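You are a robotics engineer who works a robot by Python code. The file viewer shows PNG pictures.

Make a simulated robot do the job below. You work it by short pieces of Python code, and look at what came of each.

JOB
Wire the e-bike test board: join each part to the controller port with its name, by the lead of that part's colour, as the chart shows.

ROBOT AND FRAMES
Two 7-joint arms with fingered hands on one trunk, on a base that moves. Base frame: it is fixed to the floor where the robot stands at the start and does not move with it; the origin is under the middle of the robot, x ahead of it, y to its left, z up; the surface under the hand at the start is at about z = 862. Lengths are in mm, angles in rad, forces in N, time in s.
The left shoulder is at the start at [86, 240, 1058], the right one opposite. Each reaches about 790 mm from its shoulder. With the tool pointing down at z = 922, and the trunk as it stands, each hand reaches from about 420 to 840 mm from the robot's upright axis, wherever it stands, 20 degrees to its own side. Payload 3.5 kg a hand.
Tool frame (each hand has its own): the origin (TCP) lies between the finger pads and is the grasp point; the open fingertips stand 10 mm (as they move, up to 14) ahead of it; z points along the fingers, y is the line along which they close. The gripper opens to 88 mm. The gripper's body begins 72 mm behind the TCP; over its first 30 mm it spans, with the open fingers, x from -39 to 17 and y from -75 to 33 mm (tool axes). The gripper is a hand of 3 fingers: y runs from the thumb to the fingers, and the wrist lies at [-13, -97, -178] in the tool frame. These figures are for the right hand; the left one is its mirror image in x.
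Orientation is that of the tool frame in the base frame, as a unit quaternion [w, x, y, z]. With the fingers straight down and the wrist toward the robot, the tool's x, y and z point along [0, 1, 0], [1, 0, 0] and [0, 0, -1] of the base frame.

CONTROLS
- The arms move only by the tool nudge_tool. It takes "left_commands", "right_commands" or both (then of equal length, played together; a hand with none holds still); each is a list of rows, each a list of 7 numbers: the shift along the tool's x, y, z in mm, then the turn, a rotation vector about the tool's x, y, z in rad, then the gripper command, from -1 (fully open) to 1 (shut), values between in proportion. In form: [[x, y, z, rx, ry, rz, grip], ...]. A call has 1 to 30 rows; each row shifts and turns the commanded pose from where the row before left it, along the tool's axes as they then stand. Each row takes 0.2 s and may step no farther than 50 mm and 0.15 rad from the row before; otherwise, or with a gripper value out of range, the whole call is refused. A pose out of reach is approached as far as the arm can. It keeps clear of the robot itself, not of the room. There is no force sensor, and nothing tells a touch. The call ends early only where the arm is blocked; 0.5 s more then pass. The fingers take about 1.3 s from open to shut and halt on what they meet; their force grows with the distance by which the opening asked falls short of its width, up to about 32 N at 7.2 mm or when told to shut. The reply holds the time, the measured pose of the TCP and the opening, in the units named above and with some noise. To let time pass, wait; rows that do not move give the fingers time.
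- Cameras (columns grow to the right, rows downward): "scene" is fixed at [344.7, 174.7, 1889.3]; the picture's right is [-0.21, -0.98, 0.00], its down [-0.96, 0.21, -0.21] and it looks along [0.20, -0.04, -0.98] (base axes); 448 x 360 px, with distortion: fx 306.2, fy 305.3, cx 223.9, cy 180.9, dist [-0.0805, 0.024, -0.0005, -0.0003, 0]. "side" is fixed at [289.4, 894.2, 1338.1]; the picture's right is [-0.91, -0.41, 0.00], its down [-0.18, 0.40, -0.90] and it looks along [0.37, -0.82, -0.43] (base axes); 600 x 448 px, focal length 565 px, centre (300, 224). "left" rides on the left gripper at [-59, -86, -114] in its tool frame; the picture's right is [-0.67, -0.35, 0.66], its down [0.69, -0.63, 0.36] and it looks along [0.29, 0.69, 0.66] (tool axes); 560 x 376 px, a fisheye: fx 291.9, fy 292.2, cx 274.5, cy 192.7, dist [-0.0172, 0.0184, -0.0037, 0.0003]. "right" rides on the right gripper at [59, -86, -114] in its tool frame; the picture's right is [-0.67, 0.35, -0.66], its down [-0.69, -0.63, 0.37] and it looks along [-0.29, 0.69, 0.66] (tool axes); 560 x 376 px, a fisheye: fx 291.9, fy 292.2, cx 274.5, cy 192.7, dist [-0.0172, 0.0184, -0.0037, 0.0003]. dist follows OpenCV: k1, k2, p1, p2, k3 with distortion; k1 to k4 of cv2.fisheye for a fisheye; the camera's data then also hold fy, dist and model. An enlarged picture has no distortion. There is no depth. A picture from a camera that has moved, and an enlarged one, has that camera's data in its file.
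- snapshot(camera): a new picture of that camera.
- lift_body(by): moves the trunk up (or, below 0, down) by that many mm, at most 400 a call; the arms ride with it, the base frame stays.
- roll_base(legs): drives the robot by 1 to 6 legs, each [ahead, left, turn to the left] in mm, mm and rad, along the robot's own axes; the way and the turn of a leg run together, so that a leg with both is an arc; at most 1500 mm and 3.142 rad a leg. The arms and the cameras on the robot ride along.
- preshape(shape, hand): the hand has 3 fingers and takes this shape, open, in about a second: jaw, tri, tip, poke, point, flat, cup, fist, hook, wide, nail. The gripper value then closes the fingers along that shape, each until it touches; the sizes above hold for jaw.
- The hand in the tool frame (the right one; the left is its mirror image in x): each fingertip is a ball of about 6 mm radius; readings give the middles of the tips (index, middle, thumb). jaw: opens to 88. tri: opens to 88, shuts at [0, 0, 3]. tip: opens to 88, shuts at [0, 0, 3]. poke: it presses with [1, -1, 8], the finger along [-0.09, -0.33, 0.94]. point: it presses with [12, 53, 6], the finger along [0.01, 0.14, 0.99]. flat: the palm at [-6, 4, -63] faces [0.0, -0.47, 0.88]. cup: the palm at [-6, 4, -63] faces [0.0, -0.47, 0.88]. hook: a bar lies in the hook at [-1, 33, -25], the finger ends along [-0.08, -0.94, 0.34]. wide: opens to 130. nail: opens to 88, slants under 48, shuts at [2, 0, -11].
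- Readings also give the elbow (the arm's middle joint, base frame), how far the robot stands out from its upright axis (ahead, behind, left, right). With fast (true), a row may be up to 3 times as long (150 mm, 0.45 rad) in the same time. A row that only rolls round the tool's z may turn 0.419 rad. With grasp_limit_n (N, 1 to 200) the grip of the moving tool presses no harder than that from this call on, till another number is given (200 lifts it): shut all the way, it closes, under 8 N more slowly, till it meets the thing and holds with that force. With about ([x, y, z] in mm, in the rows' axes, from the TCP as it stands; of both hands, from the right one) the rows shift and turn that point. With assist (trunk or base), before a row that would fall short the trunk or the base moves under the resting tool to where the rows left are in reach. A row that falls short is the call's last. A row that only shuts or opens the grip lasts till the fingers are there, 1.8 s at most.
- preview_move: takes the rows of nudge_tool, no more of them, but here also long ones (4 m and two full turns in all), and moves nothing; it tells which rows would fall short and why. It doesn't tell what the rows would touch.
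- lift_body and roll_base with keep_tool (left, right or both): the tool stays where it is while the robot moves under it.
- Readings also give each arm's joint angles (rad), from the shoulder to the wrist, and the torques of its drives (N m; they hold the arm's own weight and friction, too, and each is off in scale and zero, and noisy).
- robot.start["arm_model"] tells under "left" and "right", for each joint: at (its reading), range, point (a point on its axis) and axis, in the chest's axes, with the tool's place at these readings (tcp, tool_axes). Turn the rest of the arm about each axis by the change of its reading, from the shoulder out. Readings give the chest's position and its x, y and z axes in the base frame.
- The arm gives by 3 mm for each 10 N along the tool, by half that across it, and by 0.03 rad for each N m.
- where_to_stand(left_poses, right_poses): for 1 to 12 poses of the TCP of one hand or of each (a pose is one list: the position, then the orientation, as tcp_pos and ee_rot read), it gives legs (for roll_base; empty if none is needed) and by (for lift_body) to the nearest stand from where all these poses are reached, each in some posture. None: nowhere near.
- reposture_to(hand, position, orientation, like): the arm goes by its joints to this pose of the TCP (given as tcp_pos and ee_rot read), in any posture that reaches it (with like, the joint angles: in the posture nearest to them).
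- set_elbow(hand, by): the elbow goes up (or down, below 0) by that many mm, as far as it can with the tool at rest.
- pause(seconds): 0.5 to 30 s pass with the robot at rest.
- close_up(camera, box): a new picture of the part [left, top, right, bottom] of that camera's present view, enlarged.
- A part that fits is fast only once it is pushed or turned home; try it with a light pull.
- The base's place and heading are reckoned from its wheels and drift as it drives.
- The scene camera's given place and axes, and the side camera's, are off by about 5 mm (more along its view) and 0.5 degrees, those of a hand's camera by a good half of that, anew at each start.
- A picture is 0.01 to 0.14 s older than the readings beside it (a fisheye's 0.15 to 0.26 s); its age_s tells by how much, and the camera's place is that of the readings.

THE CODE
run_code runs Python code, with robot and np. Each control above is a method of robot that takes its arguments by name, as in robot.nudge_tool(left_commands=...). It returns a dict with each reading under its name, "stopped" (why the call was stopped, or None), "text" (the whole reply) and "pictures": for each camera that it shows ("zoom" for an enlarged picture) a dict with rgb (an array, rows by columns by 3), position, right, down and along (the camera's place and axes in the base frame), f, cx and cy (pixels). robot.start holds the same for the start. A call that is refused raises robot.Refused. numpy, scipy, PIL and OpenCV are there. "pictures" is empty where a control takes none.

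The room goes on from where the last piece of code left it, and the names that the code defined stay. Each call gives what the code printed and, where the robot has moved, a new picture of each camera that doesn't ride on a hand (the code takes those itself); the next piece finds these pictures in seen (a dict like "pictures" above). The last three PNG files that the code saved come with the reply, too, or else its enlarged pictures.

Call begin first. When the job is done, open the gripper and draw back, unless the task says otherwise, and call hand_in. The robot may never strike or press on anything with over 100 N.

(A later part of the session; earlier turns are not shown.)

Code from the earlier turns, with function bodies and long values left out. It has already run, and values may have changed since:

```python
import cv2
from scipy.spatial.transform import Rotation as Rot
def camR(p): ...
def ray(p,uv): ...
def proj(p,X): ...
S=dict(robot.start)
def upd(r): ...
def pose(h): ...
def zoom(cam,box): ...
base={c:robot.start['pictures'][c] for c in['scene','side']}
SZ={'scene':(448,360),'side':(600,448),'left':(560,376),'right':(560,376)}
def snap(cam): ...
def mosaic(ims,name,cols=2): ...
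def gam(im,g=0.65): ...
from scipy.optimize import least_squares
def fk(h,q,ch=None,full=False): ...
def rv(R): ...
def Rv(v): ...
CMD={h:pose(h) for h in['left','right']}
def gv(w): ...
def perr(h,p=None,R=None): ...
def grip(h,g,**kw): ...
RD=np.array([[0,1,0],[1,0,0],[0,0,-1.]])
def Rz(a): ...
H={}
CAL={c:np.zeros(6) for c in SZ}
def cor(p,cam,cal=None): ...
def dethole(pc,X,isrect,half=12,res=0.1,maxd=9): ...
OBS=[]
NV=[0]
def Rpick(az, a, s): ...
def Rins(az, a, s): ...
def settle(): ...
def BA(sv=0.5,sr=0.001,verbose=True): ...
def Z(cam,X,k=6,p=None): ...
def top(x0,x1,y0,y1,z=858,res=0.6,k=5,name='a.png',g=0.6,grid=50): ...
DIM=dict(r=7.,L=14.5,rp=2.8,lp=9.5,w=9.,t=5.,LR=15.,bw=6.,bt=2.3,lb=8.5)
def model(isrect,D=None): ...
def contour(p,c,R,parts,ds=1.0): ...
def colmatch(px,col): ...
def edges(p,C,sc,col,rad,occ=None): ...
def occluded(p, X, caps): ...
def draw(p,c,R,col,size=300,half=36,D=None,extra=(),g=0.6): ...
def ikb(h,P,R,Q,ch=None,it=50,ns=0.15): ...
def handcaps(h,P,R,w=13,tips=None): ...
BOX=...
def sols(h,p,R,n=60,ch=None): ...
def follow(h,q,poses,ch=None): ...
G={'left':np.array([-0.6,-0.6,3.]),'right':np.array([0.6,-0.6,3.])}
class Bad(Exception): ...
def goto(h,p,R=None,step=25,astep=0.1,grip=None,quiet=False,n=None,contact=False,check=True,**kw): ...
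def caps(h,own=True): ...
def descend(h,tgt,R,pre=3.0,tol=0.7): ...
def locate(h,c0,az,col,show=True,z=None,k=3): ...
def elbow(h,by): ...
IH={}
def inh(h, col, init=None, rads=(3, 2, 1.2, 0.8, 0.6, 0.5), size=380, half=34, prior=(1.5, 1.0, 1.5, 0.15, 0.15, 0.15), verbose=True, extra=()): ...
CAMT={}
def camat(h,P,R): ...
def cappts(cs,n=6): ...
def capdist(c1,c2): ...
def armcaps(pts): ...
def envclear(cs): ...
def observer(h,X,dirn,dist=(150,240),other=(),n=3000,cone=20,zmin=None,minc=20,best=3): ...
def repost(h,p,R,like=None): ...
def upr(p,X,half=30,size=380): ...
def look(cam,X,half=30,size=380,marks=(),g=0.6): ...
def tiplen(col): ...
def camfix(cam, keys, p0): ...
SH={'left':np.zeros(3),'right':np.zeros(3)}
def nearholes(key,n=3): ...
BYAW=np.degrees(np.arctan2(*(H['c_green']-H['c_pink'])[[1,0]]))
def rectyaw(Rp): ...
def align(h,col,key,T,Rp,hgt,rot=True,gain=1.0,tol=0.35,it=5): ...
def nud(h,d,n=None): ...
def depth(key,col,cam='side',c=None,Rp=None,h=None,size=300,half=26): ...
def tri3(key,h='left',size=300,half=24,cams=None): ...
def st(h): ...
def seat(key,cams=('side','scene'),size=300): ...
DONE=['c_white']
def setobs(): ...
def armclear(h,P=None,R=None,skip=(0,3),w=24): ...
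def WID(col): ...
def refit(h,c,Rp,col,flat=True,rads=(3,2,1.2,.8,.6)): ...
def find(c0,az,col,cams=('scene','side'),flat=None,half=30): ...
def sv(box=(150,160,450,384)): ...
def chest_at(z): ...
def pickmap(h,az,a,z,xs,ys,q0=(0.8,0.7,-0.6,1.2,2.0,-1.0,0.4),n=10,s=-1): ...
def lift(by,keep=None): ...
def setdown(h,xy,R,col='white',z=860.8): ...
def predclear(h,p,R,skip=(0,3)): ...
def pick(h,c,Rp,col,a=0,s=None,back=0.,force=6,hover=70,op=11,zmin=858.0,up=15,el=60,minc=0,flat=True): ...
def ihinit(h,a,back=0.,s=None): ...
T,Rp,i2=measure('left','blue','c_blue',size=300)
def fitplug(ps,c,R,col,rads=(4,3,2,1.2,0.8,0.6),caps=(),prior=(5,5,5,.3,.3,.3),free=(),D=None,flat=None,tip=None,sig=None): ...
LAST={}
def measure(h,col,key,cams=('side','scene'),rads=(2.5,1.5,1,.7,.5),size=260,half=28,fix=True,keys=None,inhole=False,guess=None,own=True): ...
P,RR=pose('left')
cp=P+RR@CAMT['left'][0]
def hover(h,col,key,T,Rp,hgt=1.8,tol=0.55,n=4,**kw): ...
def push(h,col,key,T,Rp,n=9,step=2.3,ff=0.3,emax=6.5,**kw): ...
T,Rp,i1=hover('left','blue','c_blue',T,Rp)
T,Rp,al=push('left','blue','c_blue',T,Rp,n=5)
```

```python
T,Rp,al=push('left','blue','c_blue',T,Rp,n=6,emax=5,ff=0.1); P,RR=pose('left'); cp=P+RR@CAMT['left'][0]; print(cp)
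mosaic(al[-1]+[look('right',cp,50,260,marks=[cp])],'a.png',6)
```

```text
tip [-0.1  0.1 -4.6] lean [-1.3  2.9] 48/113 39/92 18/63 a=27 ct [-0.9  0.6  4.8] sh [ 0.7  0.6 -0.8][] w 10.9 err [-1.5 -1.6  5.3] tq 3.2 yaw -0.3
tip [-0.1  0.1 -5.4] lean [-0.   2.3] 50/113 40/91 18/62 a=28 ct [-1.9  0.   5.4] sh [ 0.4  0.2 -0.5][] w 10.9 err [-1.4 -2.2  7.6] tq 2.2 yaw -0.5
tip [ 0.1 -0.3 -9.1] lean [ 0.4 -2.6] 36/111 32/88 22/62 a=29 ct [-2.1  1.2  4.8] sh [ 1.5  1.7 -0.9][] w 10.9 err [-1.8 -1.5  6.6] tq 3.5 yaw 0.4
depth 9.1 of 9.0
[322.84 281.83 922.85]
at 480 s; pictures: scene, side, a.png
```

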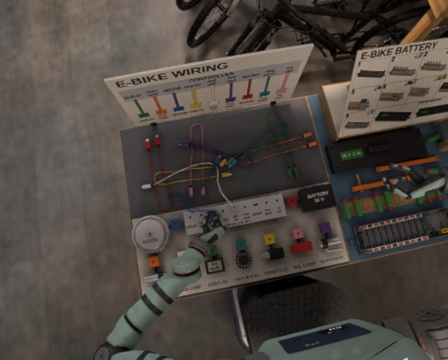

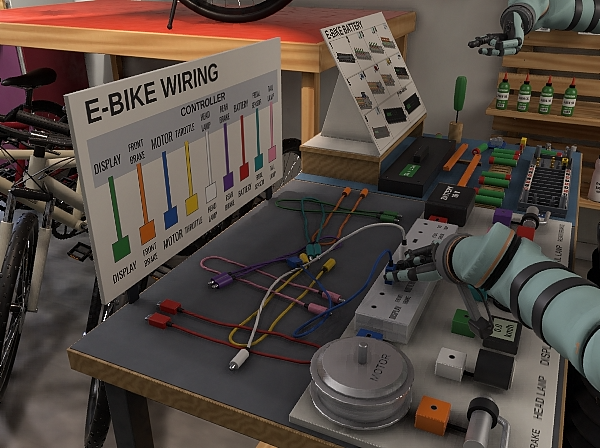

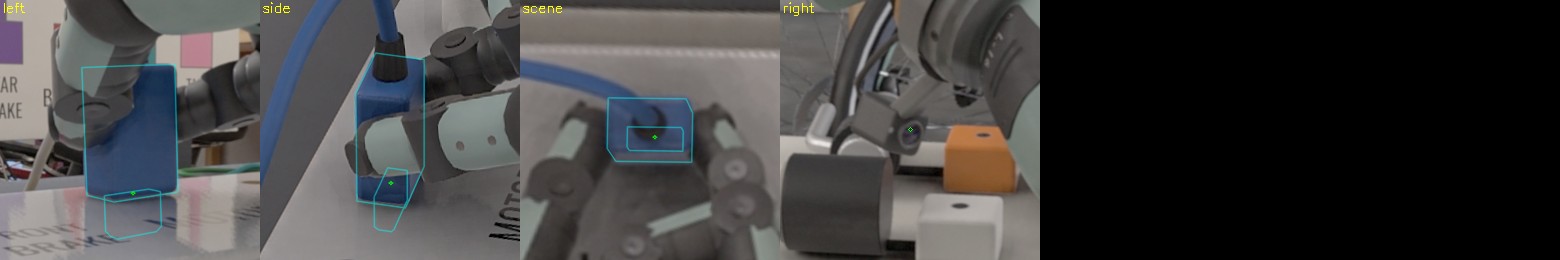

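```python
def finish(h,col,key,T,Rp,e0,tq0,back=22,op=8,**kw):
    zt=pose(h)[1][:,2].copy(); zt[2]=0; zt/=np.linalg.norm(zt)
    nud(h,np.r_[np.clip(Rp[:2,0]*13,-1,1),-0.7]); up=perr(h)[0][2]-e0+2.0
    nud(h,np.r_[-zt[:2]*1.0,up]); nud(h,[0,0,1.8]); print('pull test:',end=' ')
    T,Rp,ims=measure(h,col,key,inhole=True,guess=(LAST['c'],LAST['R']),fix=False,**kw); dep=H[key][2]-T[2]; full=tiplen(col)-13.85
    nud(h,np.r_[zt[:2]*0.6,-5.5]); nud(h,[0,0,2.5])
    if dep<full-1.5: print('NOT HELD'); return False,ims
    grip(h,gv(WID(col)+op)); settle(); RR=pose(h)[1]
    goto(h,CMD[h][0]-back*RR[:,2]+[0,0,4],step=6,contact=True,quiet=True); goto(h,CMD[h][0]-10*RR[:,2]+[0,0,55],step=12,quiet=True); settle()
    if key not in DONE: DONE.append(key)
    setobs(); return True,ims
def seat(key,cams=('side','scene'),size=260):
    col=key[2:]; ps=[]; sig=[]
    for cm in cams:
        p0=base[cm] if cm in base else snap(cm); X=H[key]+[0,0,14]; s=np.zeros(3); sg=0
        if cm not in base:
            s,_=camfix(cm,[k for k in nearholes(key,7) if k not in DONE][:3],p0); sg=1.0 if s is None else 0.15; s=np.zeros(3) if s is None else s
        p=Z(cm,X,k=min(6,SZ[cm][1]/(72*p0['f']/np.linalg.norm(X-p0['position']))),p=p0); p['position']=p['position']+s; ps.append(p); sig.append(sg)
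    R0=np.c_[[0,0,-1.],Rz(BYAW)[:,0],np.cross([0,0,-1.],Rz(BYAW)[:,0])]
    c,Rp,info,_=fitplug(ps,H[key]+[0,0,13.8],R0,col,rads=(2.5,1.5,1,.7,.5),prior=(.5,.5,3,.05,.05,.05),tip=H[key],sig=sig)
    F=c+13.85*Rp[:,0]; print(key,'shoulder-hole',(F-H[key]).round(2),'lean',np.degrees(Rp[:2,0]).round(1),info)
    return [draw(upr(p,c,33,int(size*1.3)),c,Rp,col,size,25) for p in ps]
ok,ims=finish('left','blue','c_blue',T,Rp,2.0,8.7); mosaic(ims+seat('c_blue',('left','side','scene')),'a.png',6)
```

```text
pull test: tip [ 0.1 -0.4 -8.9] lean [ 0.4 -2.9] 32/110 33/90 24/62 a=29 ct [-3.5 -0.2  5.9] sh [ 1.   1.  -0.7][] w 10.6 err [-0.7 -1.7  1.1] tq 9.7 yaw 1.2
c_blue shoulder-hole [-0.03  0.11 -0.2 ] lean [-0.2 -1.8] ['62/119', '56/88', '27/62']
at 492 s; pictures: scene, side, a.png
```

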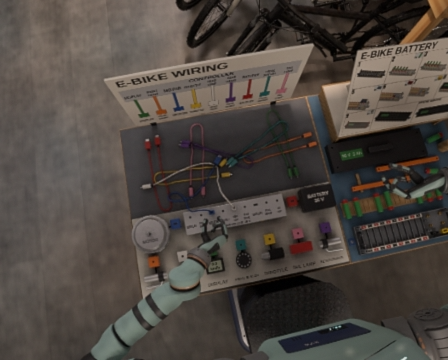

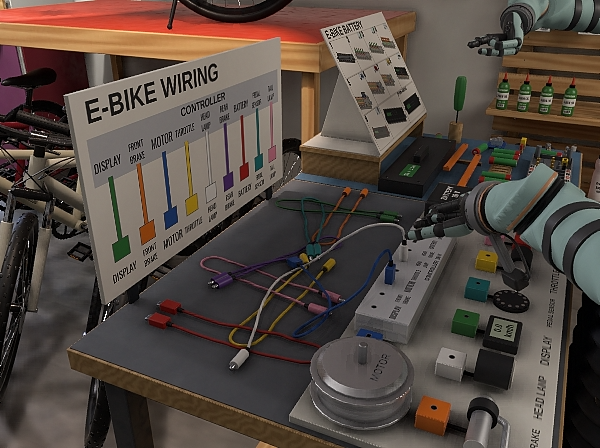

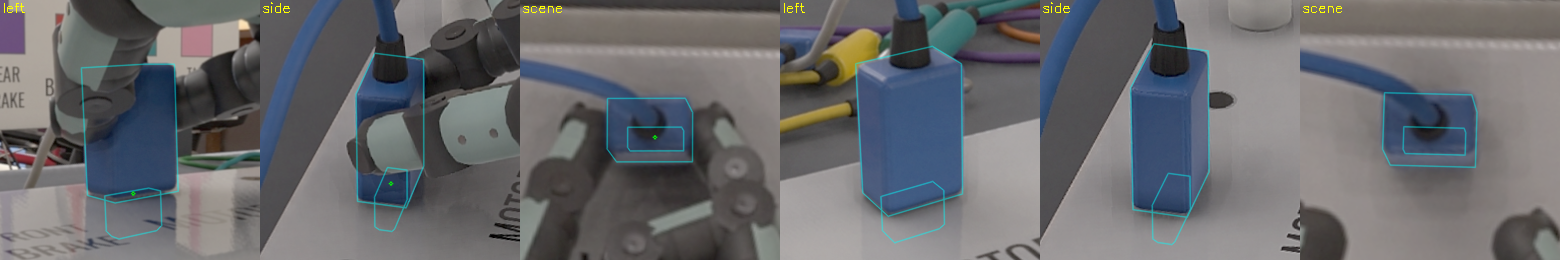

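```python
goto('left',(430,260,1080),Rpick(-150,0,-1))
_=top(480,810,-150,400,res=0.55,k=5,name='a.png')
mosaic([look('side',(640,135,857),45,400),look('left',(640,135,857),45,400),look('right',(640,135,857),45,400)],'b.png',3)
```

```text
left at [ 429.3  259.1 1083.1] err [-0.7 -0.9  3.1] [-0.2 -0.1  0. ] w 22.5
at 495 s; pictures: scene, side, a.png, b.png
```

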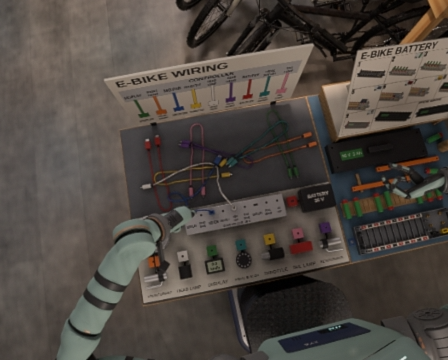

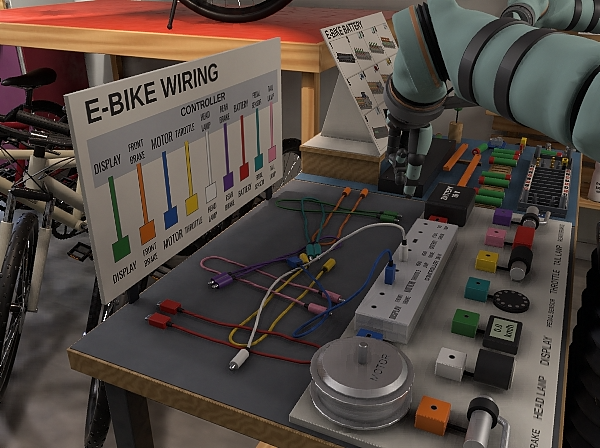

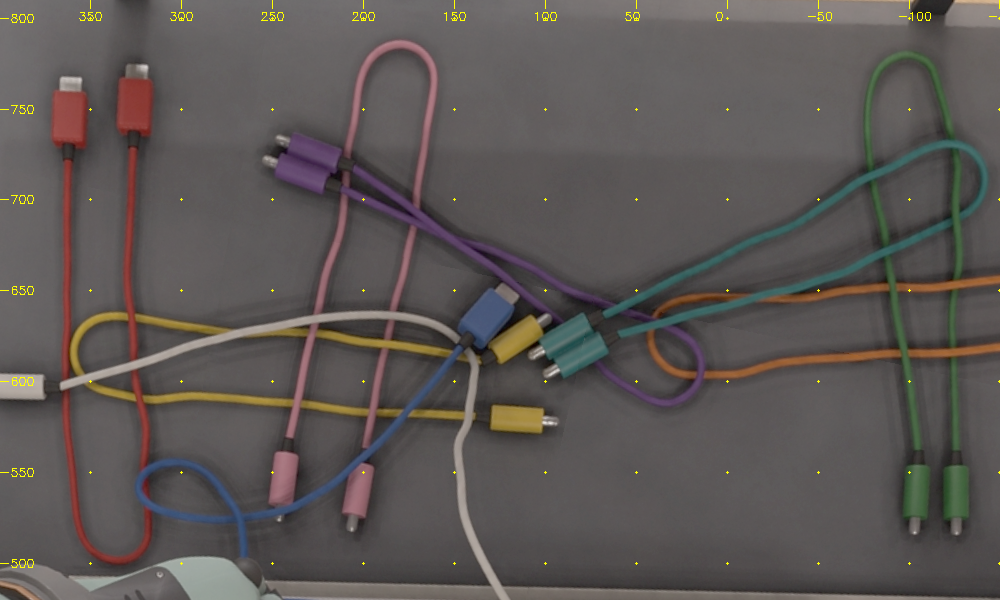

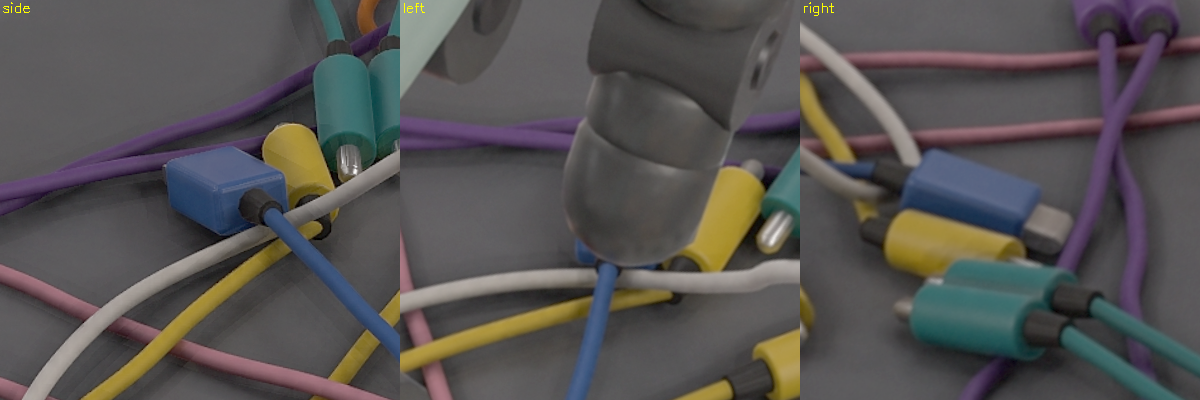

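```python
def cable(col,X0,cams=('scene','side'),rad=9,it=2):
    X=np.array(X0,float); ps=[Z(cm,X,k=6 if cm in base else 4) for cm in cams]
    for _ in range(it):
        N=[];b=[]
        for p in ps:
            sc=p['f']/np.linalg.norm(X-p['position']); u=proj(p,X)[0]; m=colmatch(p['rgb'].astype(np.float32),col)>0.5
            vv,uu=np.nonzero(m); k=np.hypot(uu-u[0],vv-u[1])<rad*sc
            if k.sum()<20: print('no cable in',p['cam']); continue
            Q=np.c_[uu[k],vv[k]].astype(float); w,v=np.linalg.eigh(np.cov(Q.T)); q=Q.mean(0)
            o,d1=ray(p,q-10*v[:,1]); o,d2=ray(p,q+10*v[:,1]); n=np.cross(d1,d2); n/=np.linalg.norm(n); N.append(n); b.append(n@o)
        N=np.array(N);b=np.array(b); X=X+np.linalg.solve(N.T@N+2e-3*np.eye(3),N.T@(b-N@X)); d=np.linalg.svd(N)[2][-1]
    print('cable',X.round(1),d.round(2),'cond',np.linalg.svd(N)[1].round(2))
    ims=[]
    for p in ps:
        q=upr(p,X,35,300); im=gam(q).copy()
        for t in(-8,0,8): cv2.circle(im,tuple(int(v) for v in proj(q,X+t*d)[0]),2,(0,255,0),1)
        ims.append(im)
    return X,d,ims
X,d,ims=cable('blue',(602,160,866),('scene','side','left')); mosaic(ims,'a.png',3)
```

```text
cable [607.4 153.6 863.3] [ 0.78 -0.63  0.01] cond [1.61 0.64 0.01]
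at 495 s; pictures: a.png
```

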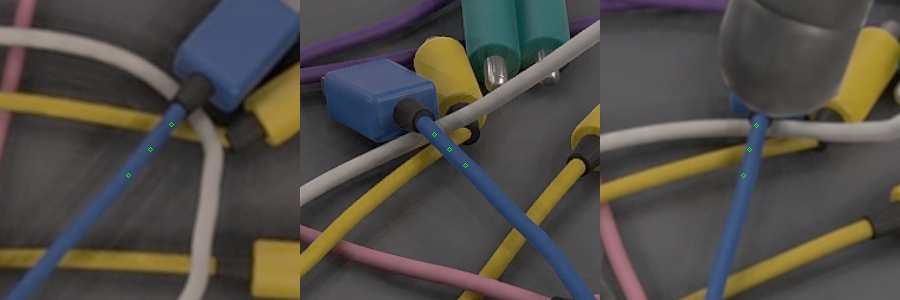

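```python
def cablepick(h,X,az,s=None,op=12,up=45,a=0,force=6,dz=0.0):
    s=s or (-1 if h=='left' else 1); R=Rpick(az,a,s); tgt=np.array([X[0],X[1],max(X[2]+dz,857.6)])-R@G[h]
    grip(h,gv(op)); goto(h,tgt+[0,0,110],R,quiet=True); print(predclear(h,tgt,R))
    goto(h,tgt+[0,0,25],R,step=12,quiet=True); descend(h,tgt,R,tol=1.0)
    grip(h,1,grasp_limit_n=force); upd(robot.pause(seconds=1.0)); goto(h,CMD[h][0]+[0,0,up],step=8,quiet=True); settle(); print('w',S[h+'_grip_width'])
cablepick('left',X-22*d,-39)
P,RR=pose('left'); mosaic([look('left',P+[20,-15,-10],60,350),look('side',P+[20,-15,-10],70,350)],'a.png')
```

```text
([(52.6, 'wr2', 'a_c_white'), (54.6, 'wrist', 'a_c_white'), (61.9, 'fore', 'a_c_white')], 0.45, 0.0)
down: off [ 0.7 -0.1  0.2] cmd [ 0.5  1.6 -2. ] tips z [863.  864.3]
w 0.2
at 510 s; pictures: scene, side, a.png
```

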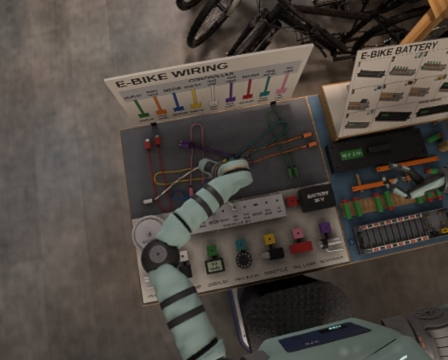

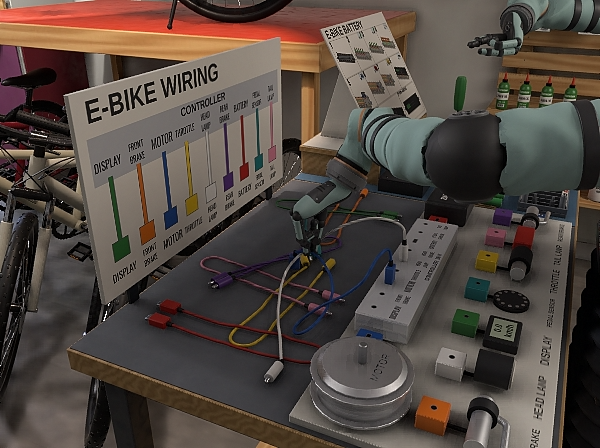

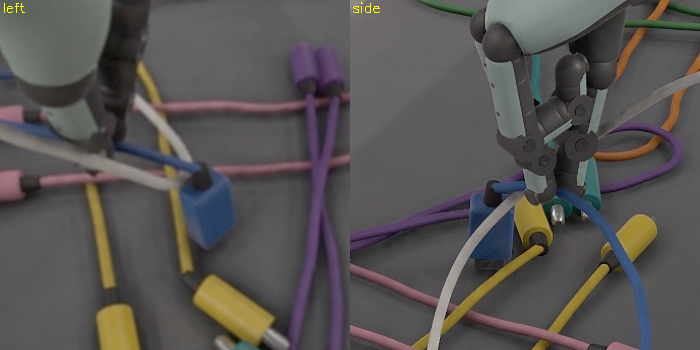

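```python
goto('left',CMD['left'][0]+[35,-25,0],step=6); settle(); P,RR=pose('left'); ims=[look('side',P+[20,-15,-10],70,350)]
goto('left',CMD['left'][0]+[40,-25,15],step=6); settle(); P,RR=pose('left'); ims+=[look('side',P+[20,-15,-10],70,350),look('left',P+[20,-15,-10],60,350)]
mosaic(ims,'a.png',3)
```

```text
left at [625.3 141.9 912.2] err [-0.5 -3.   3.1] [ 0.1 -0.   0.1] w 0.2
left at [666.3 116.6 926.7] err [ 0.5 -3.3  2.6] [0.  0.  0.1] w 0.2
at 516 s; pictures: scene, side, a.png
```

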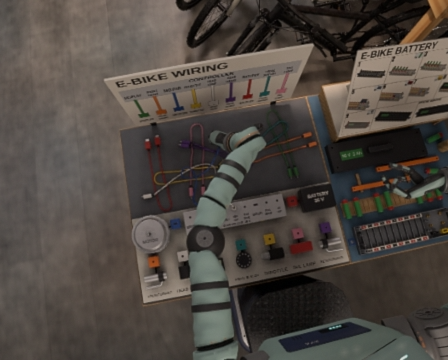

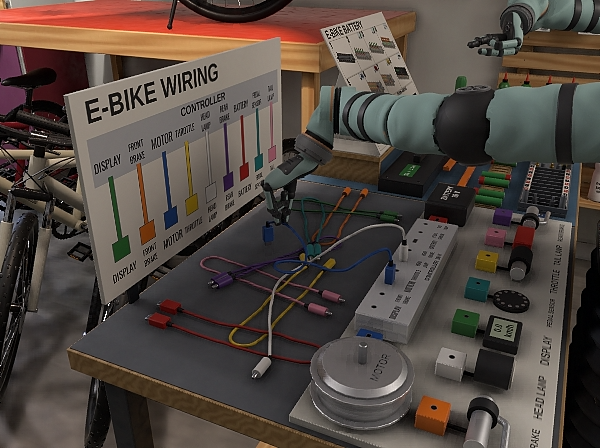

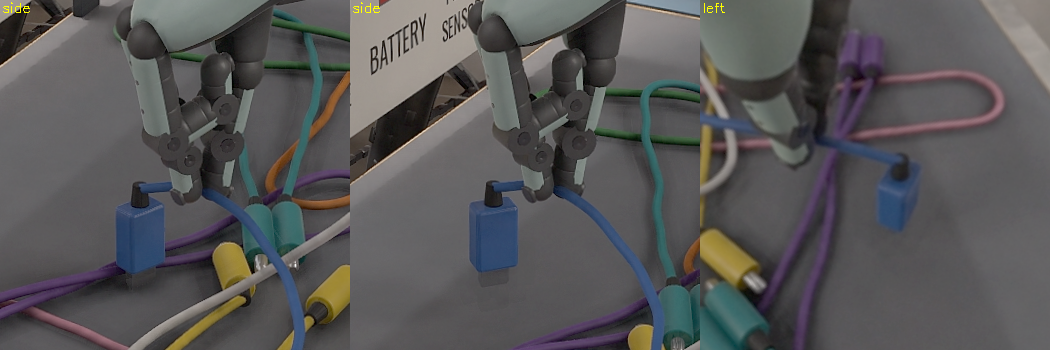

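```python
def addviews(h,poses,keys=None):
    for p,R in poses:
        try: goto(h,p,R,quiet=True)
        except Bad as e: print('skip',str(e)[:120]); continue
        settle(); ks=[k for k in H if k not in DONE]; NV[0]+=1; p0=snap(h); pc=cor(p0,h); got={}
        for k in ks:
            u,v=proj(pc,H[k])[0]; dv=H[k]-pc['position']
            if not(20<u<540 and 20<v<356) or dv@pc['along']<=0 or -dv[2]/np.linalg.norm(dv)<0.28: continue
            z=zoom(h,[max(0,u-32),max(0,v-32),min(560,u+32),min(376,v+32)]); zc=cor(z,h)
            X,im,info=dethole(zc,H[k],k[2:] in('blue','red'),half=18,maxd=14)
            if X is None: continue
            dc=camR(zc).T@(X-zc['position']); OBS.append(dict(cam=h,key=k,pos=np.array(z['position']),R=camR(z),d=dc/np.linalg.norm(dc),view=NV[0])); got[k]=(X-H[k])[:2].round(1).tolist()
        print(NV[0],got,S[h+'_joint angles'])
addviews('right',[((440,-130,1060),Rins(130,55,1)),((440,-50,1040),Rins(180,55,1)),((420,-60,1030),Rins(180,80,1)),((400,-70,1040),Rins(-150,60,1)),((400,-90,1050),Rins(-110,60,1)),((400,-150,1060),Rins(140,85,1))])
H0={k:v.copy() for k,v in H.items()}; BA(verbose=False); print(max(np.linalg.norm(H[k]-H0[k]) for k in H),H['c_white'])
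```

```text
skip right hand would fall short: row 10, 11, 12, 13, 14, 15, 16, 17, 18, 19 (row 10: joint 4 at its end (1 is at the shoulde
16 {'c_green': [-2.1, -0.7], 'c_orange': [-2.0, -0.3], 'c_yellow': [-2.1, 0.0], 'c_purple': [-2.0, 0.4], 'c_pink': [-2.0, 0.9], 'p_green': [-1.5, -0.3], 'p_teal': [-1.5, 0.1], 'p_yellow': [-1.5, 0.7], 'p_blue': [-2.1, -0.9], 'p_red': [-2.2, 1.4]} [1.353, 1.07, -1.127, 2.286, -2.417, 1.049, 2.777]
17 {'c_green': [-3.6, -1.5], 'c_orange': [-3.7, -1.1], 'c_yellow': [-3.5, -0.8], 'c_purple': [-3.4, -0.3], 'c_red': [-3.4, -0.1], 'c_teal': [-3.4, -0.0], 'c_pink': [-3.3, 0.2], 'p_orange': [-3.0, -1.9], 'p_white': [-3.0, -1.3], 'p_green': [-2.9, -0.7], 'p_teal': [-2.9, -0.3], 'p_yellow': [-2.9, 0.2], 'p_pink': [-2.8, 0.5], 'p_blue': [-3.5, -1.7], 'p_red': [-3.2, 0.5]} [1.374, 1.061, -1.101, 2.094, -1.836, 1.105, 2.531]
18 {'c_yellow': [-4.7, -2.4], 'c_purple': [-4.6, -1.6], 'c_red': [-4.6, -1.3], 'c_teal': [-4.6, -1.1], 'c_pink': [-4.6, -0.8], 'p_orange': [-3.8, -5.0], 'p_white': [-3.8, -3.9], 'p_green': [-3.7, -2.9], 'p_teal': [-3.7, -2.0], 'p_yellow': [-3.7, -1.1], 'p_pink': [-3.6, -0.3], 'p_blue': [-4.7, -4.1], 'p_red': [-4.3, -0.2]} [1.246, 1.173, -1.009, 2.196, -1.611, 0.986, 1.808]
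19 {'c_purple': [-3.0, -2.3], 'c_red': [-3.1, -2.1], 'c_teal': [-3.1, -2.0], 'c_pink': [-3.2, -1.8], 'p_teal': [-2.6, -2.3], 'p_yellow': [-2.8, -1.8], 'p_pink': [-3.0, -1.5], 'p_purple': [-3.2, -1.3], 'p_blue': [-2.7, -3.4], 'p_red': [-3.2, -1.6]} [1.33, 1.063, -1.042, 1.847, -1.297, 1.585, 0.691]
20 {'c_orange': [-0.1, -2.4], 'c_purple': [0.0, -1.3], 'c_red': [0.0, -1.1], 'c_teal': [0.0, -1.0], 'c_pink': [0.1, -0.7], 'p_teal': [0.6, -1.4], 'p_yellow': [0.7, -0.8], 'p_pink': [0.7, -0.3], 'p_purple': [0.8, -0.0], 'p_red': [0.2, -0.3]} [0.941, 1.117, -0.482, 2.353, -2.358, 1.693, 3.026]
scene [-0.6   0.89  0.94] [0.09 0.18 0.14] rms 0.036 0.07
side [ 2.04  2.44 -2.68] [-0.08  0.08  0.13] rms 0.016 0.03
left [ 2.26 -0.49 -2.72] [-0.02 -0.04  0.16] rms 0.035 0.1
right [ 0.08 -3.82 -1.18] [-0.13  0.3  -0.14] rms 0.051 0.2
1 left [ 0.02 -0.66 -0.42] [-0.01  0.    0.06]
4 left [-0.1  -0.18 -0.03] [ 0.02 -0.02 -0.03]
5 left [ 0.01 -0.64  0.67] [-0.04  0.04 -0.03]
6 left [-0.15  0.45 -0.47] [ 0.04  0.05 -0.03]
7 left [-0.46  0.22  0.85] [ 0.05  0.02 -0.01]
8 left [-0.17  0.3  -0.56] [-0.05  0.02 -0.01]
9 right [0.04 0.12 0.33] [ 0.01 -0.01  0.04]
10 right [-0.32  0.04  0.1 ] [ 0.01  0.02 -0.02]
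11 right [ 0.23  0.82 -0.98] [ 0.04 -0.01  0.02]
13 right [ 0.63 -0.2  -0.05] [-0.01 -0.04  0.  ]
14 right [ 0.65 -0.18 -1.19] [-0.04 -0.01 -0.06]
16 right [-0.29 -0.5   0.33] [-0.06  0.06 -0.02]
17 right [0.58 0.18 0.35] [-0.02 -0.07 -0.03]
18 right [ 0.78 -0.35  0.75] [-0.01 -0.02 -0.04]
19 right [ 0.18  0.12 -0.3 ] [ 0.02 -0.03  0.05]
20 right [-1.6   0.42  0.64] [0.06 0.01 0.  ]
2.1210891372189953 [452.83 115.91 895.84]
at 531 s; pictures: scene, side, 1245_zoom.png, 1246_zoom.png, 1247_zoom.png
```

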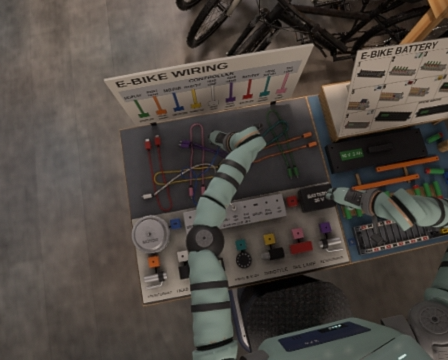

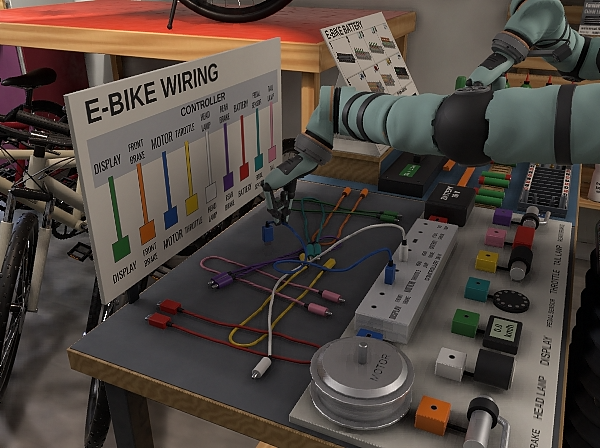

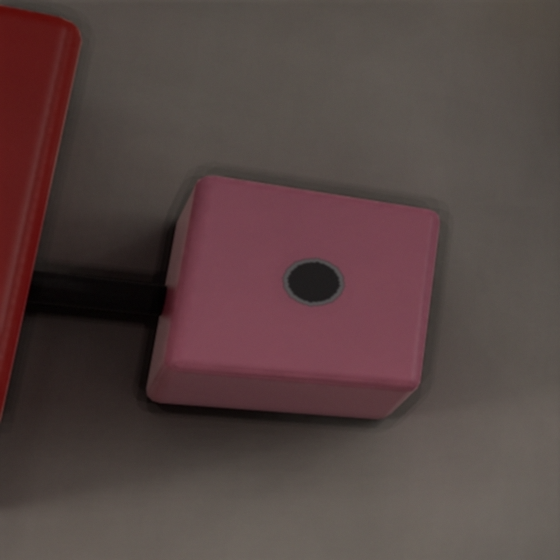

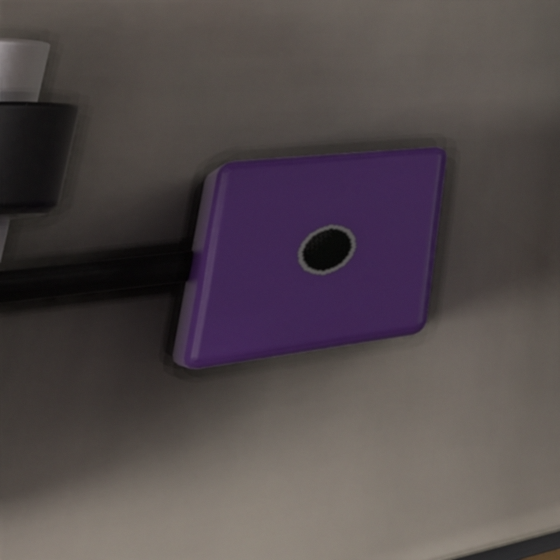

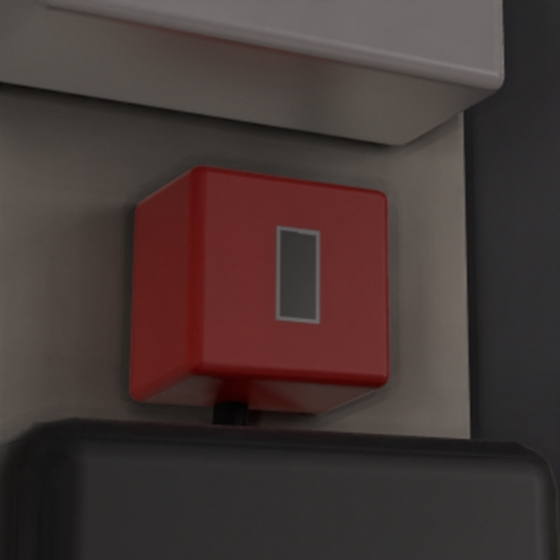

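```python
import io,contextlib
ALL=OBS[:]; OBS[:]=[o for o in ALL if o['view']<15]
with contextlib.redirect_stdout(io.StringIO()): BA(verbose=False)
OBS[:]=ALL; print(max(np.linalg.norm(H[k]-H0[k]) for k in H))
def fitarm(h,useoff=True):
    ob_=[o for o in OBS if o['cam']==h]; views=sorted({o['view'] for o in ob_}); vi=np.array([views.index(o['view']) for o in ob_])
    pos=np.array([o['pos'] for o in ob_]);Rs=np.array([o['R'] for o in ob_]);ds=np.array([o['d'] for o in ob_]); X=np.array([H[o['key']] for o in ob_])
    def res(x):
        v=x[9:].reshape(-1,6); o=pos+Rs@x[:3]+v[vi,:3]+x[6:9]; d=Rot.from_rotvec(v[vi,3:]).apply(np.einsum('nij,nj->ni',Rs,ds@Rv(x[3:6]).T))
        return np.r_[np.cross(X-o,d).ravel()/.08,x[:3]/2.5,x[3:6]/.005,x[6:9]/2,(v/([.7]*3+[.002]*3)).ravel()]
    s=least_squares(res,np.zeros(9+6*len(views)),x_scale='jac'); x=s.x; print(h,x[:3],np.degrees(x[3:6]),'off',x[6:9]); print(x[9:].reshape(-1,6)[:,:3].round(1).tolist()); return x
xl=fitarm('left'); xr=fitarm('right'); CAL['right']=xr[:6]; SH['right']=xr[6:9].copy(); OFF={'left':np.zeros(3),'right':xr[6:9].copy()}
for h in('left','right'):
    p=snap(h); P,RR=pose(h); pc=cor(p,h); CAMT[h]=(RR.T@(pc['position']-P),RR.T@camR(pc),{k:v for k,v in p.items() if k!='rgb'})
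def Rhang(yaw): y=Rz(yaw)[:,0]; return np.c_[[0,0,-1.],y,np.cross([0,0,-1.],y)]
def mask_center(p,col,X,rad=30):
    sc=p['f']/np.linalg.norm(X-p['position']); m=(colmatch(p['rgb'].astype(np.float32),col)>0.5).astype(np.uint8); k=int(7*sc)|1
    m=cv2.morphologyEx(m,cv2.MORPH_CLOSE,np.ones((3,3),np.uint8)); m=cv2.morphologyEx(m,cv2.MORPH_OPEN,cv2.getStructuringElement(cv2.MORPH_ELLIPSE,(k,k)))
    n,lab,st_,cen=cv2.connectedComponentsWithStats(m); u=proj(p,X)[0]
    if n<2: return None
    i=min(range(1,n),key=lambda i:np.linalg.norm(cen[i]-u)); return cen[i] if np.linalg.norm(cen[i]-u)<rad*sc else None
def hang(col,X0,cams,yaw=None,cs=(),size=280):
    X0=np.array(X0,float); ps=[]
    for cm in cams:
        p0=base[cm] if cm in base else snap(cm); p=Z(cm,X0,k=min(6,SZ[cm][1]/(110*p0['f']/np.linalg.norm(X0-p0['position']))),p=p0)
        if cm in OFF: p['position']=p['position']+OFF[cm]
        ps.append(p)
    rs=[ray(p,u) for p,u in[(p,mask_center(p,col,X0)) for p in ps] if u is not None]
    A_=0.003*np.eye(3); b_=A_@X0
    for o,d in rs: M=np.eye(3)-np.outer(d,d); A_=A_+M; b_=b_+M@o
    c=np.linalg.solve(A_,b_); best=None
    for y in ([yaw] if yaw is not None else [0,45,90,135] if col in('blue','red') else [0]):
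        q=[dict(p) for p in ps]; cc,Rp,info,_=fitplug(q,c,Rhang(y),col,rads=(4,3,2,1.2,.8,.6),caps=cs,prior=(3,3,3,.5,.1,.1),sig=[0 if cm in base else 1.0 for cm in cams]); n=sum(int(i.split('/')[0]) for i in info)
        if best is None or n>best[0]: best=(n,cc,Rp,info,q)
    n,c,Rp,info,q=best; print('hang',c.round(1),'lean',np.degrees(Rp[:2,0]).round(1),'yaw %.1f'%(np.degrees(np.arctan2(Rp[1,1],Rp[0,1]))%180),info,[np.round(p.get('moved',0),1) for p in q if p['cam'] in OFF])
    return c,Rp,[draw(upr(p,c,45,int(size*1.2)),c,Rp,col,size,38) for p in q]
P,RR=pose('left'); c,Rp,ims=hang('blue',P+[22,-18,-25],('side','left','right')); print(P); mosaic(ims,'a.png',3)
```

```text
0.017994636459485933
left [ 1.4  -0.28 -2.65] [-0.05 -0.08  0.11] off [-0.02 -0.39  0.34]
[[0.0, -0.7, -0.5], [-0.0, 0.1, -0.1], [0.1, -0.2, 0.7], [0.1, 0.3, -0.2], [-0.0, -0.1, 0.8], [-0.2, 0.5, -0.7]]
right [ 0.29 -3.61 -1.36] [-0.07  0.3  -0.18] off [1.28 1.17 0.47]
[[0.1, -0.1, 0.1], [-0.2, -0.0, 0.2], [0.1, 0.7, -1.0], [0.5, -0.1, -0.0], [0.6, -0.1, -1.3], [-0.3, -0.6, 0.5], [0.4, 0.2, 0.4], [0.7, -0.4, 0.8], [-0.1, 0.1, -0.2], [-1.6, 0.5, 0.6]]
hang [699.  106.  889.2] lean [ 0.7 -0.2] yaw 49.6 ['86/100', '58/82', '72/92'] [array([ 0.6, -1.7, -0.9]), array([-0.8,  1.5,  0.3])]
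[666.7 116.7 926.6]
at 531 s; pictures: a.png
```

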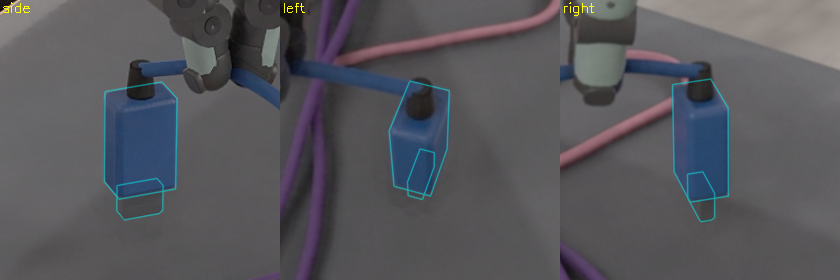

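```python
def allcaps(h):
    _,_,pts,_=fk(h,S[h+'_joint angles'],full=True); return handcaps(h,*pose(h),w=max(S[h+'_grip_width'],5))+armcaps(pts)
def other(h): return 'left' if h=='right' else 'right'
def SG(h): return -1 if h=='left' else 1
def pathclear(h,p,R,n=6,w=28):
    # clearance of hand and arm along the straight way, to the other arm and to the room
    p0,R0=pose(h); wv=rv(R0.T@R); oc=allcaps(other(h)); Q=np.array([S[h+'_joint angles']]); dm=em=1e9
    for i in range(1,n+1):
        pi=p0+(np.array(p)-p0)*i/n; Ri=R0@Rv(wv*i/n); Q,e,m,pts=ikb(h,pi[None],Ri[None],Q,it=12,ns=0.02); cs=handcaps(h,pi,Ri,w)+armcaps(pts[0])
        dm=min(dm,capdist(cs,oc)); em=min(em,envclear(cs[6:]))
    return round(dm,1),round(em,1)
def sgo(h,p,R=None,mo=12,me=5,**kw):
    R=CMD[h][1] if R is None else R; dm,em=pathclear(h,p,R)
    if dm<mo or em<me: raise Bad('path too near: other arm %s room %s'%(dm,em))
    goto(h,p,R,quiet=True,**kw); return dm,em
P,RR=pose('left'); rel=RR.T@(c-P)
print(sgo('left',(650,130,1020),step=12)); print(sgo('left',(590,175,1040),Rz(-45)@RD,step=12,astep=0.07)); upd(robot.pause(seconds=1))
P,RR=pose('left'); c,Rp,ims=hang('blue',P+RR@rel,('side','left','right')); mosaic(ims,'a.png',3)
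```

```text
(191.0, 100.5)
(210.1, 122.1)
hang [ 564.5  136.6 1003.6] lean [0.6 0.5] yaw 50.5 ['19/105', '14/85', '88/112'] [array([-3.9,  1.3, -2.7]), array([-6.1,  1.9, -6.8])]
at 540 s; pictures: scene, side, a.png
```

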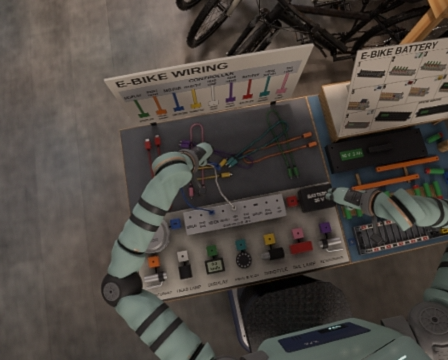

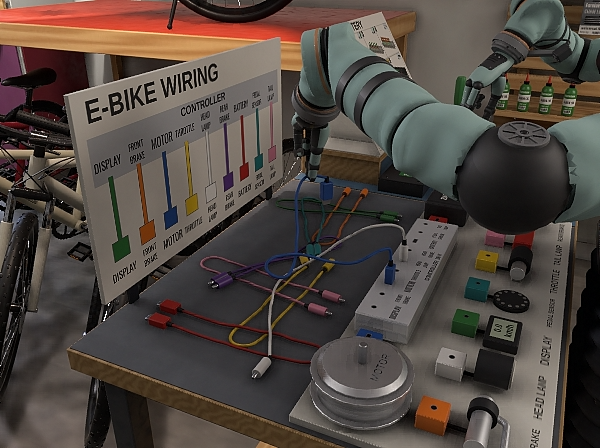

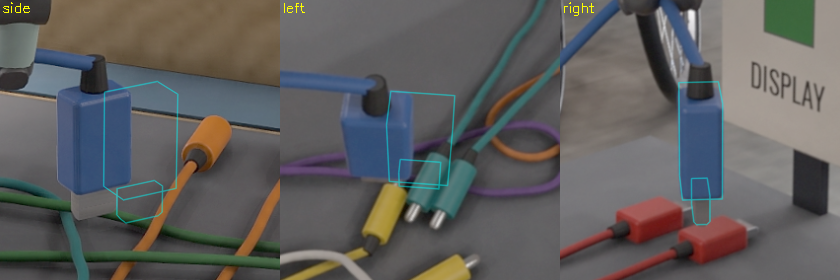

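```python
upd(robot.pause(seconds=3))
def hang(col,X0,cams,yaw=None,cs=(),size=280):
    X0=np.array(X0,float); ps=[]
    for cm in cams:
        p0=base[cm] if cm in base else snap(cm); p=Z(cm,X0,k=min(6,SZ[cm][1]/(110*p0['f']/np.linalg.norm(X0-p0['position']))),p=p0)
        if cm in OFF: p['position']=p['position']+OFF[cm]
        ps.append(p)
    rs=[ray(p,u) for p,u in[(p,mask_center(p,col,X0)) for p in ps] if u is not None]
    A_=0.003*np.eye(3); b_=A_@X0
    for o,d in rs: M=np.eye(3)-np.outer(d,d); A_=A_+M; b_=b_+M@o
    c=np.linalg.solve(A_,b_); best=None; print('init',c.round(1),[round(float(np.linalg.norm(np.cross(c-o,d))),1) for o,d in rs])
    for y in ([yaw] if yaw is not None else [0,45,90,135] if col in('blue','red') else [0]):
        q=[dict(p) for p in ps]; cc,Rp,info,_=fitplug(q,c,Rhang(y),col,rads=(3,2,1.5,1.2,.8,.6),caps=cs,prior=(3,3,3,.5,.1,.1),sig=[0 if cm in base else 1.0 for cm in cams]); n=sum(int(i.split('/')[0]) for i in info)
        if best is None or n>best[0]: best=(n,cc,Rp,info,q)
    n,c,Rp,info,q=best; print('hang',c.round(1),'lean',np.degrees(Rp[:2,0]).round(1),'yaw %.1f'%(np.degrees(np.arctan2(Rp[1,1],Rp[0,1]))%180),info,[np.round(p.get('moved',0),1) for p in q if p['cam'] in OFF])
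    return c,Rp,[draw(upr(p,c,45,int(size*1.2)),c,Rp,col,size,38) for p in q]
c,Rp,ims=hang('blue',c+[10,5,0],('side','left','right')); mosaic(ims,'a.png',3)
```

```text
init [ 569.4  139.1 1009.1] [7.7, 7.6, 4.4]
hang [ 567.6  136.4 1003.4] lean [4.4 4.7] yaw 50.8 ['10/106', '18/86', '79/111'] [array([-2.5,  0.4, -1.6]), array([-4. ,  0.8, -5.3])]
at 543 s; pictures: scene, side, a.png
```

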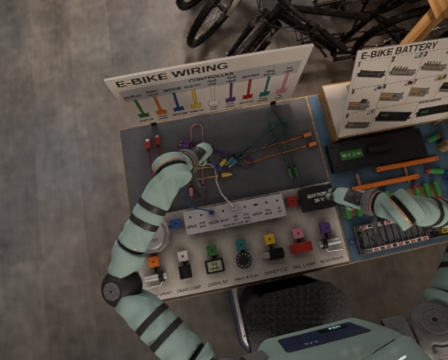

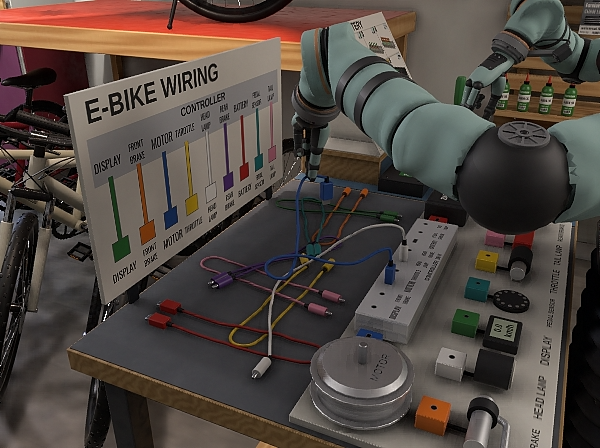

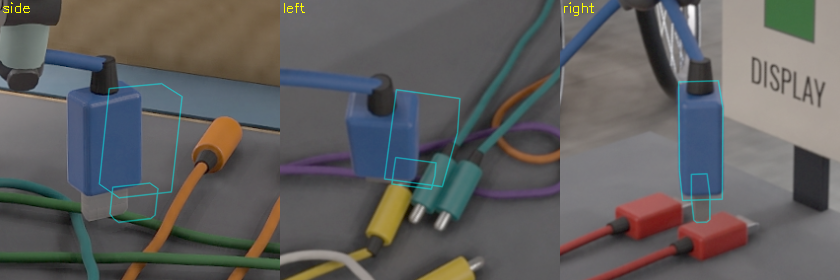

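```python
import itertools
def hang(col,X0,cams,yaw=None,cs=(),size=280):
    X0=np.array(X0,float); ps=[]
    for cm in cams:
        p0=base[cm] if cm in base else snap(cm); p=Z(cm,X0,k=min(6,SZ[cm][1]/(110*p0['f']/np.linalg.norm(X0-p0['position']))),p=p0)
        if cm in OFF: p['position']=p['position']+OFF[cm]
        ps.append(p)
    rs=[ray(p,u) for p,u in[(p,mask_center(p,col,X0)) for p in ps] if u is not None]; inits=[]
    for sub in list(itertools.combinations(rs,2)) or [rs]:
        A_=0.003*np.eye(3); b_=A_@X0
        for o,d in sub: M=np.eye(3)-np.outer(d,d); A_=A_+M; b_=b_+M@o
        c=np.linalg.solve(A_,b_)
        if all(np.linalg.norm(c-x)>2.5 for x in inits): inits.append(c)
    best=None
    for p in ps: p['f32']=cv2.GaussianBlur(p['rgb'].astype(np.float32),(0,0),0.8)
    for c in inits:
      for y in ([yaw] if yaw is not None else [0,45,90,135] if col in('blue','red') else [0]):
        q=[dict(p) for p in ps]; cc,Rp,info,_=fitplug(q,c,Rhang(y),col,rads=(3,2,1.2,.8,.6),caps=cs,prior=(3,3,3,.5,.1,.1),sig=[0 if cm in base else 0.7 for cm in cams]); n=sum(int(i.split('/')[0]) for i in info)
        if best is None or n>best[0]: best=(n,cc,Rp,info,q)
    n,c,Rp,info,q=best; print('hang',c.round(1),'lean',np.degrees(Rp[:2,0]).round(1),'yaw %.1f'%(np.degrees(np.arctan2(Rp[1,1],Rp[0,1]))%180),info,[np.round(p.get('moved',0),1) for p in q if p['cam'] in OFF])
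    return c,Rp,[draw(upr(p,c,45,int(size*1.2)),c,Rp,col,size,38) for p in q]
c,Rp,ims=hang('blue',c+[10,5,0],('side','left','right'),yaw=50); mosaic(ims,'a.png',3)
for az in(140,-40):
    for m,q,pts in sols('right',c,Rins(az,55,1),n=40)[:3]: print(az,round(m,2),q,pts[3].round(0),round(capdist(handcaps('right',c,Rins(az,55,1),28)+armcaps(pts),allcaps('left')),1))
print(S['right_joint angles'])
```

```text
hang [ 575.8  142.1 1004.9] lean [-0.2 -0.7] yaw 51.4 ['84/103', '44/85', '85/112'] [array([-0.6, -0.8, -0.1]), array([-1.3,  0.5, -1.3])]
140 0.52 [ 1.8   0.12 -1.54  1.12  1.23 -1.26  0.92] [ 348. -138. 1216.] -8.7
140 0.42 [ 2.16  0.02 -2.11  1.11 -1.99  0.81 -2.55] [ 312.  -89. 1294.] -8.7
140 0.29 [ 1.31 -0.12 -0.73  1.1   0.63 -1.63  0.53] [ 315. -119. 1083.] -8.7
[0.927, 1.1, -0.468, 2.351, -2.377, 1.712, 3.009]
at 543 s; pictures: a.png
```

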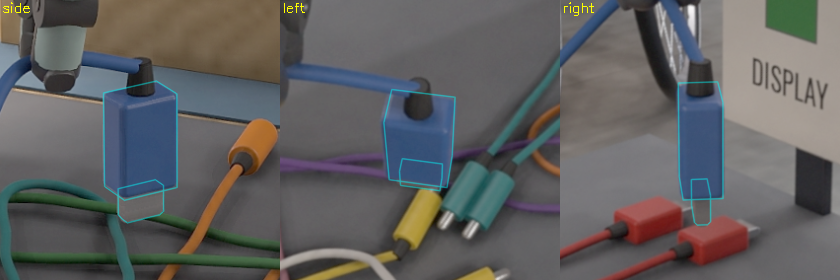

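```python
P,RR=pose('left'); rel=RR.T@(c-P); print(rel,P)
res_=[]
qR=np.array([1.353,1.07,-1.127,2.286,-2.417,1.049,2.777])
for loc in[(576,142,1005),(560,60,1005),(540,100,1020)]:
  loc=np.array(loc,float); Rr=Rins(141,55,1); so=[s for s in sols('right',loc,Rr,n=60)]
  so=sorted(so,key=lambda s:np.abs(s[1]-qR).sum())[:2]
  for yaw in(-45,-60,-75,-90,-105):
    Rl=Rz(yaw)@RD; Pl=loc-Rl@rel; f=follow('left',S['left_joint angles'],[(Pl,Rl)])[-1]; lc=handcaps('left',Pl,Rl,5)+armcaps(f[3])
    print(loc,yaw,'L',round(f[0],2),round(f[1],1),[(round(m,2),round(capdist(handcaps('right',loc,Rr,28)+armcaps(pts),lc),1)) for m,q,pts in so])
  print([s[1] for s in so]); f=follow('right',so[0][1],[(H['p_blue']+[0,0,100],Rins(180,55,1)),(H['p_blue']+[0,0,18],Rins(180,55,1))]); print([(round(x[0],2),round(x[1],1),x[2],x[3][3].round(0)) for x in f])
```

```text
[-32.83  11.65  37.76] [ 590.6  173.7 1042.6]
[ 576.  142. 1005.] -45 L 1.01 0.0 [(np.float64(0.07), -8.4), (np.float64(0.4), -8.4)]
[ 576.  142. 1005.] -60 L 0.83 0.0 [(np.float64(0.07), -4.4), (np.float64(0.4), -4.4)]
[ 576.  142. 1005.] -75 L 0.67 0.0 [(np.float64(0.07), 0.9), (np.float64(0.4), 0.9)]
[ 576.  142. 1005.] -90 L 0.55 0.0 [(np.float64(0.07), 7.2), (np.float64(0.4), 7.2)]
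[ 576.  142. 1005.] -105 L 0.35 0.0 [(np.float64(0.07), 14.2), (np.float64(0.4), 14.2)]
[array([ 1.17, -0.33, -0.37,  1.1 ,  2.46,  1.61,  2.41]), array([ 2.1 ,  0.06, -2.02,  1.12, -2.1 ,  0.88, -2.6 ])]
[(np.float64(0.0), np.float64(131.6), array([ 1.18, -0.4 , -0.55,  1.01,  2.86,  1.33,  2.16]), array([ 259.,  -60., 1054.])), (np.float64(0.0), np.float64(153.3), array([ 1.03, -0.4 , -0.61,  0.88,  2.86,  1.09,  2.22]), array([ 243.,  -69., 1023.]))]
[ 560.   60. 1005.] -45 L 0.96 0.0 [(np.float64(0.5), -8.4), (np.float64(0.78), -8.4)]
[ 560.   60. 1005.] -60 L 0.95 0.0 [(np.float64(0.5), -4.4), (np.float64(0.78), -4.4)]
[ 560.   60. 1005.] -75 L 0.77 0.0 [(np.float64(0.5), 0.9), (np.float64(0.78), 0.9)]
[ 560.   60. 1005.] -90 L 0.63 0.0 [(np.float64(0.5), 7.2), (np.float64(0.78), 7.2)]
[ 560.   60. 1005.] -105 L 0.55 0.0 [(np.float64(0.5), 14.2), (np.float64(0.78), 14.2)]
[array([ 2.14,  0.33, -2.05,  1.53, -2.36,  0.89, -2.37]), array([ 1.51,  0.38, -1.25,  1.54,  1.07, -1.54,  0.91])]
[(np.float64(0.1), np.float64(0.0), array([ 2.2 , -0.24, -2.01,  0.99, -1.75,  0.4 , -2.9 ]), array([ 270.,  -25., 1269.])), (np.float64(0.03), np.float64(0.0), array([ 2.  , -0.37, -2.12,  0.83, -1.95,  0.35, -2.75]), array([ 268.,  -15., 1203.]))]
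[ 540.  100. 1020.] -45 L 0.85 0.0 [(np.float64(0.57), -8.4), (np.float64(0.17), -8.4)]
[ 540.  100. 1020.] -60 L 0.88 0.0 [(np.float64(0.57), -4.4), (np.float64(0.17), -4.4)]
[ 540.  100. 1020.] -75 L 0.7 0.0 [(np.float64(0.57), 0.9), (np.float64(0.17), 0.9)]
[ 540.  100. 1020.] -90 L 0.55 0.0 [(np.float64(0.57), 7.2), (np.float64(0.17), 7.2)]
[ 540.  100. 1020.] -105 L 0.43 0.0 [(np.float64(0.57), 14.2), (np.float64(0.17), 14.2)]
[array([ 2.18,  0.25, -1.99,  1.48, -2.29,  0.96, -2.42]), array([ 1.02, -0.24, -0.46,  1.46,  2.38,  1.89,  2.25])]
[(np.float64(0.1), np.float64(0.0), array([ 2.2 , -0.23, -2.  ,  0.99, -1.77,  0.41, -2.91]), array([ 272.,  -26., 1268.])), (np.float64(0.04), np.float64(0.0), array([ 2.  , -0.37, -2.12,  0.83, -1.95,  0.35, -2.75]), array([ 269.,  -15., 1202.]))]
at 543 s; pictures: none, as the robot has not moved
```

```python
print(sgo('left',(640,280,1000),Rz(20)@RD,step=12,astep=0.07))
Rl=Rz(40)@RD; print(sgo('left',np.array([705,275,885])-Rl@rel,Rl,step=10,astep=0.07)); settle()
P,RR=pose('left'); c,Rp,ims=hang('blue',P+RR@rel,('side','left'),yaw=50)
dz=c[2]-22.8-850.6; print(dz)
goto('left',CMD['left'][0]+[0,0,-dz],step=4); dd=np.array([-.72,.69,0])
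for i in range(3):
    goto('left',CMD['left'][0]+dd*13+[0,0,(-4,-13,-20)[i]],step=4,quiet=True); settle(); ims.append(look('side',(695,285,870),50,280))
mosaic(ims,'a.png',5)
```

```text
(291.6, 121.9)
(332.4, 87.8)
hang [702.8 278.3 888.1] lean [ 0.3 -0.5] yaw 50.7 ['83/100', '67/82'] [array([0.8, 0.7, 0.7])]
14.735568124776592
left at [674.8 290.7 909.1] err [-0.2 -2.   1.1] [ 0.   0.  -0.3] w 0.2
at 557 s; pictures: scene, side, a.png
```

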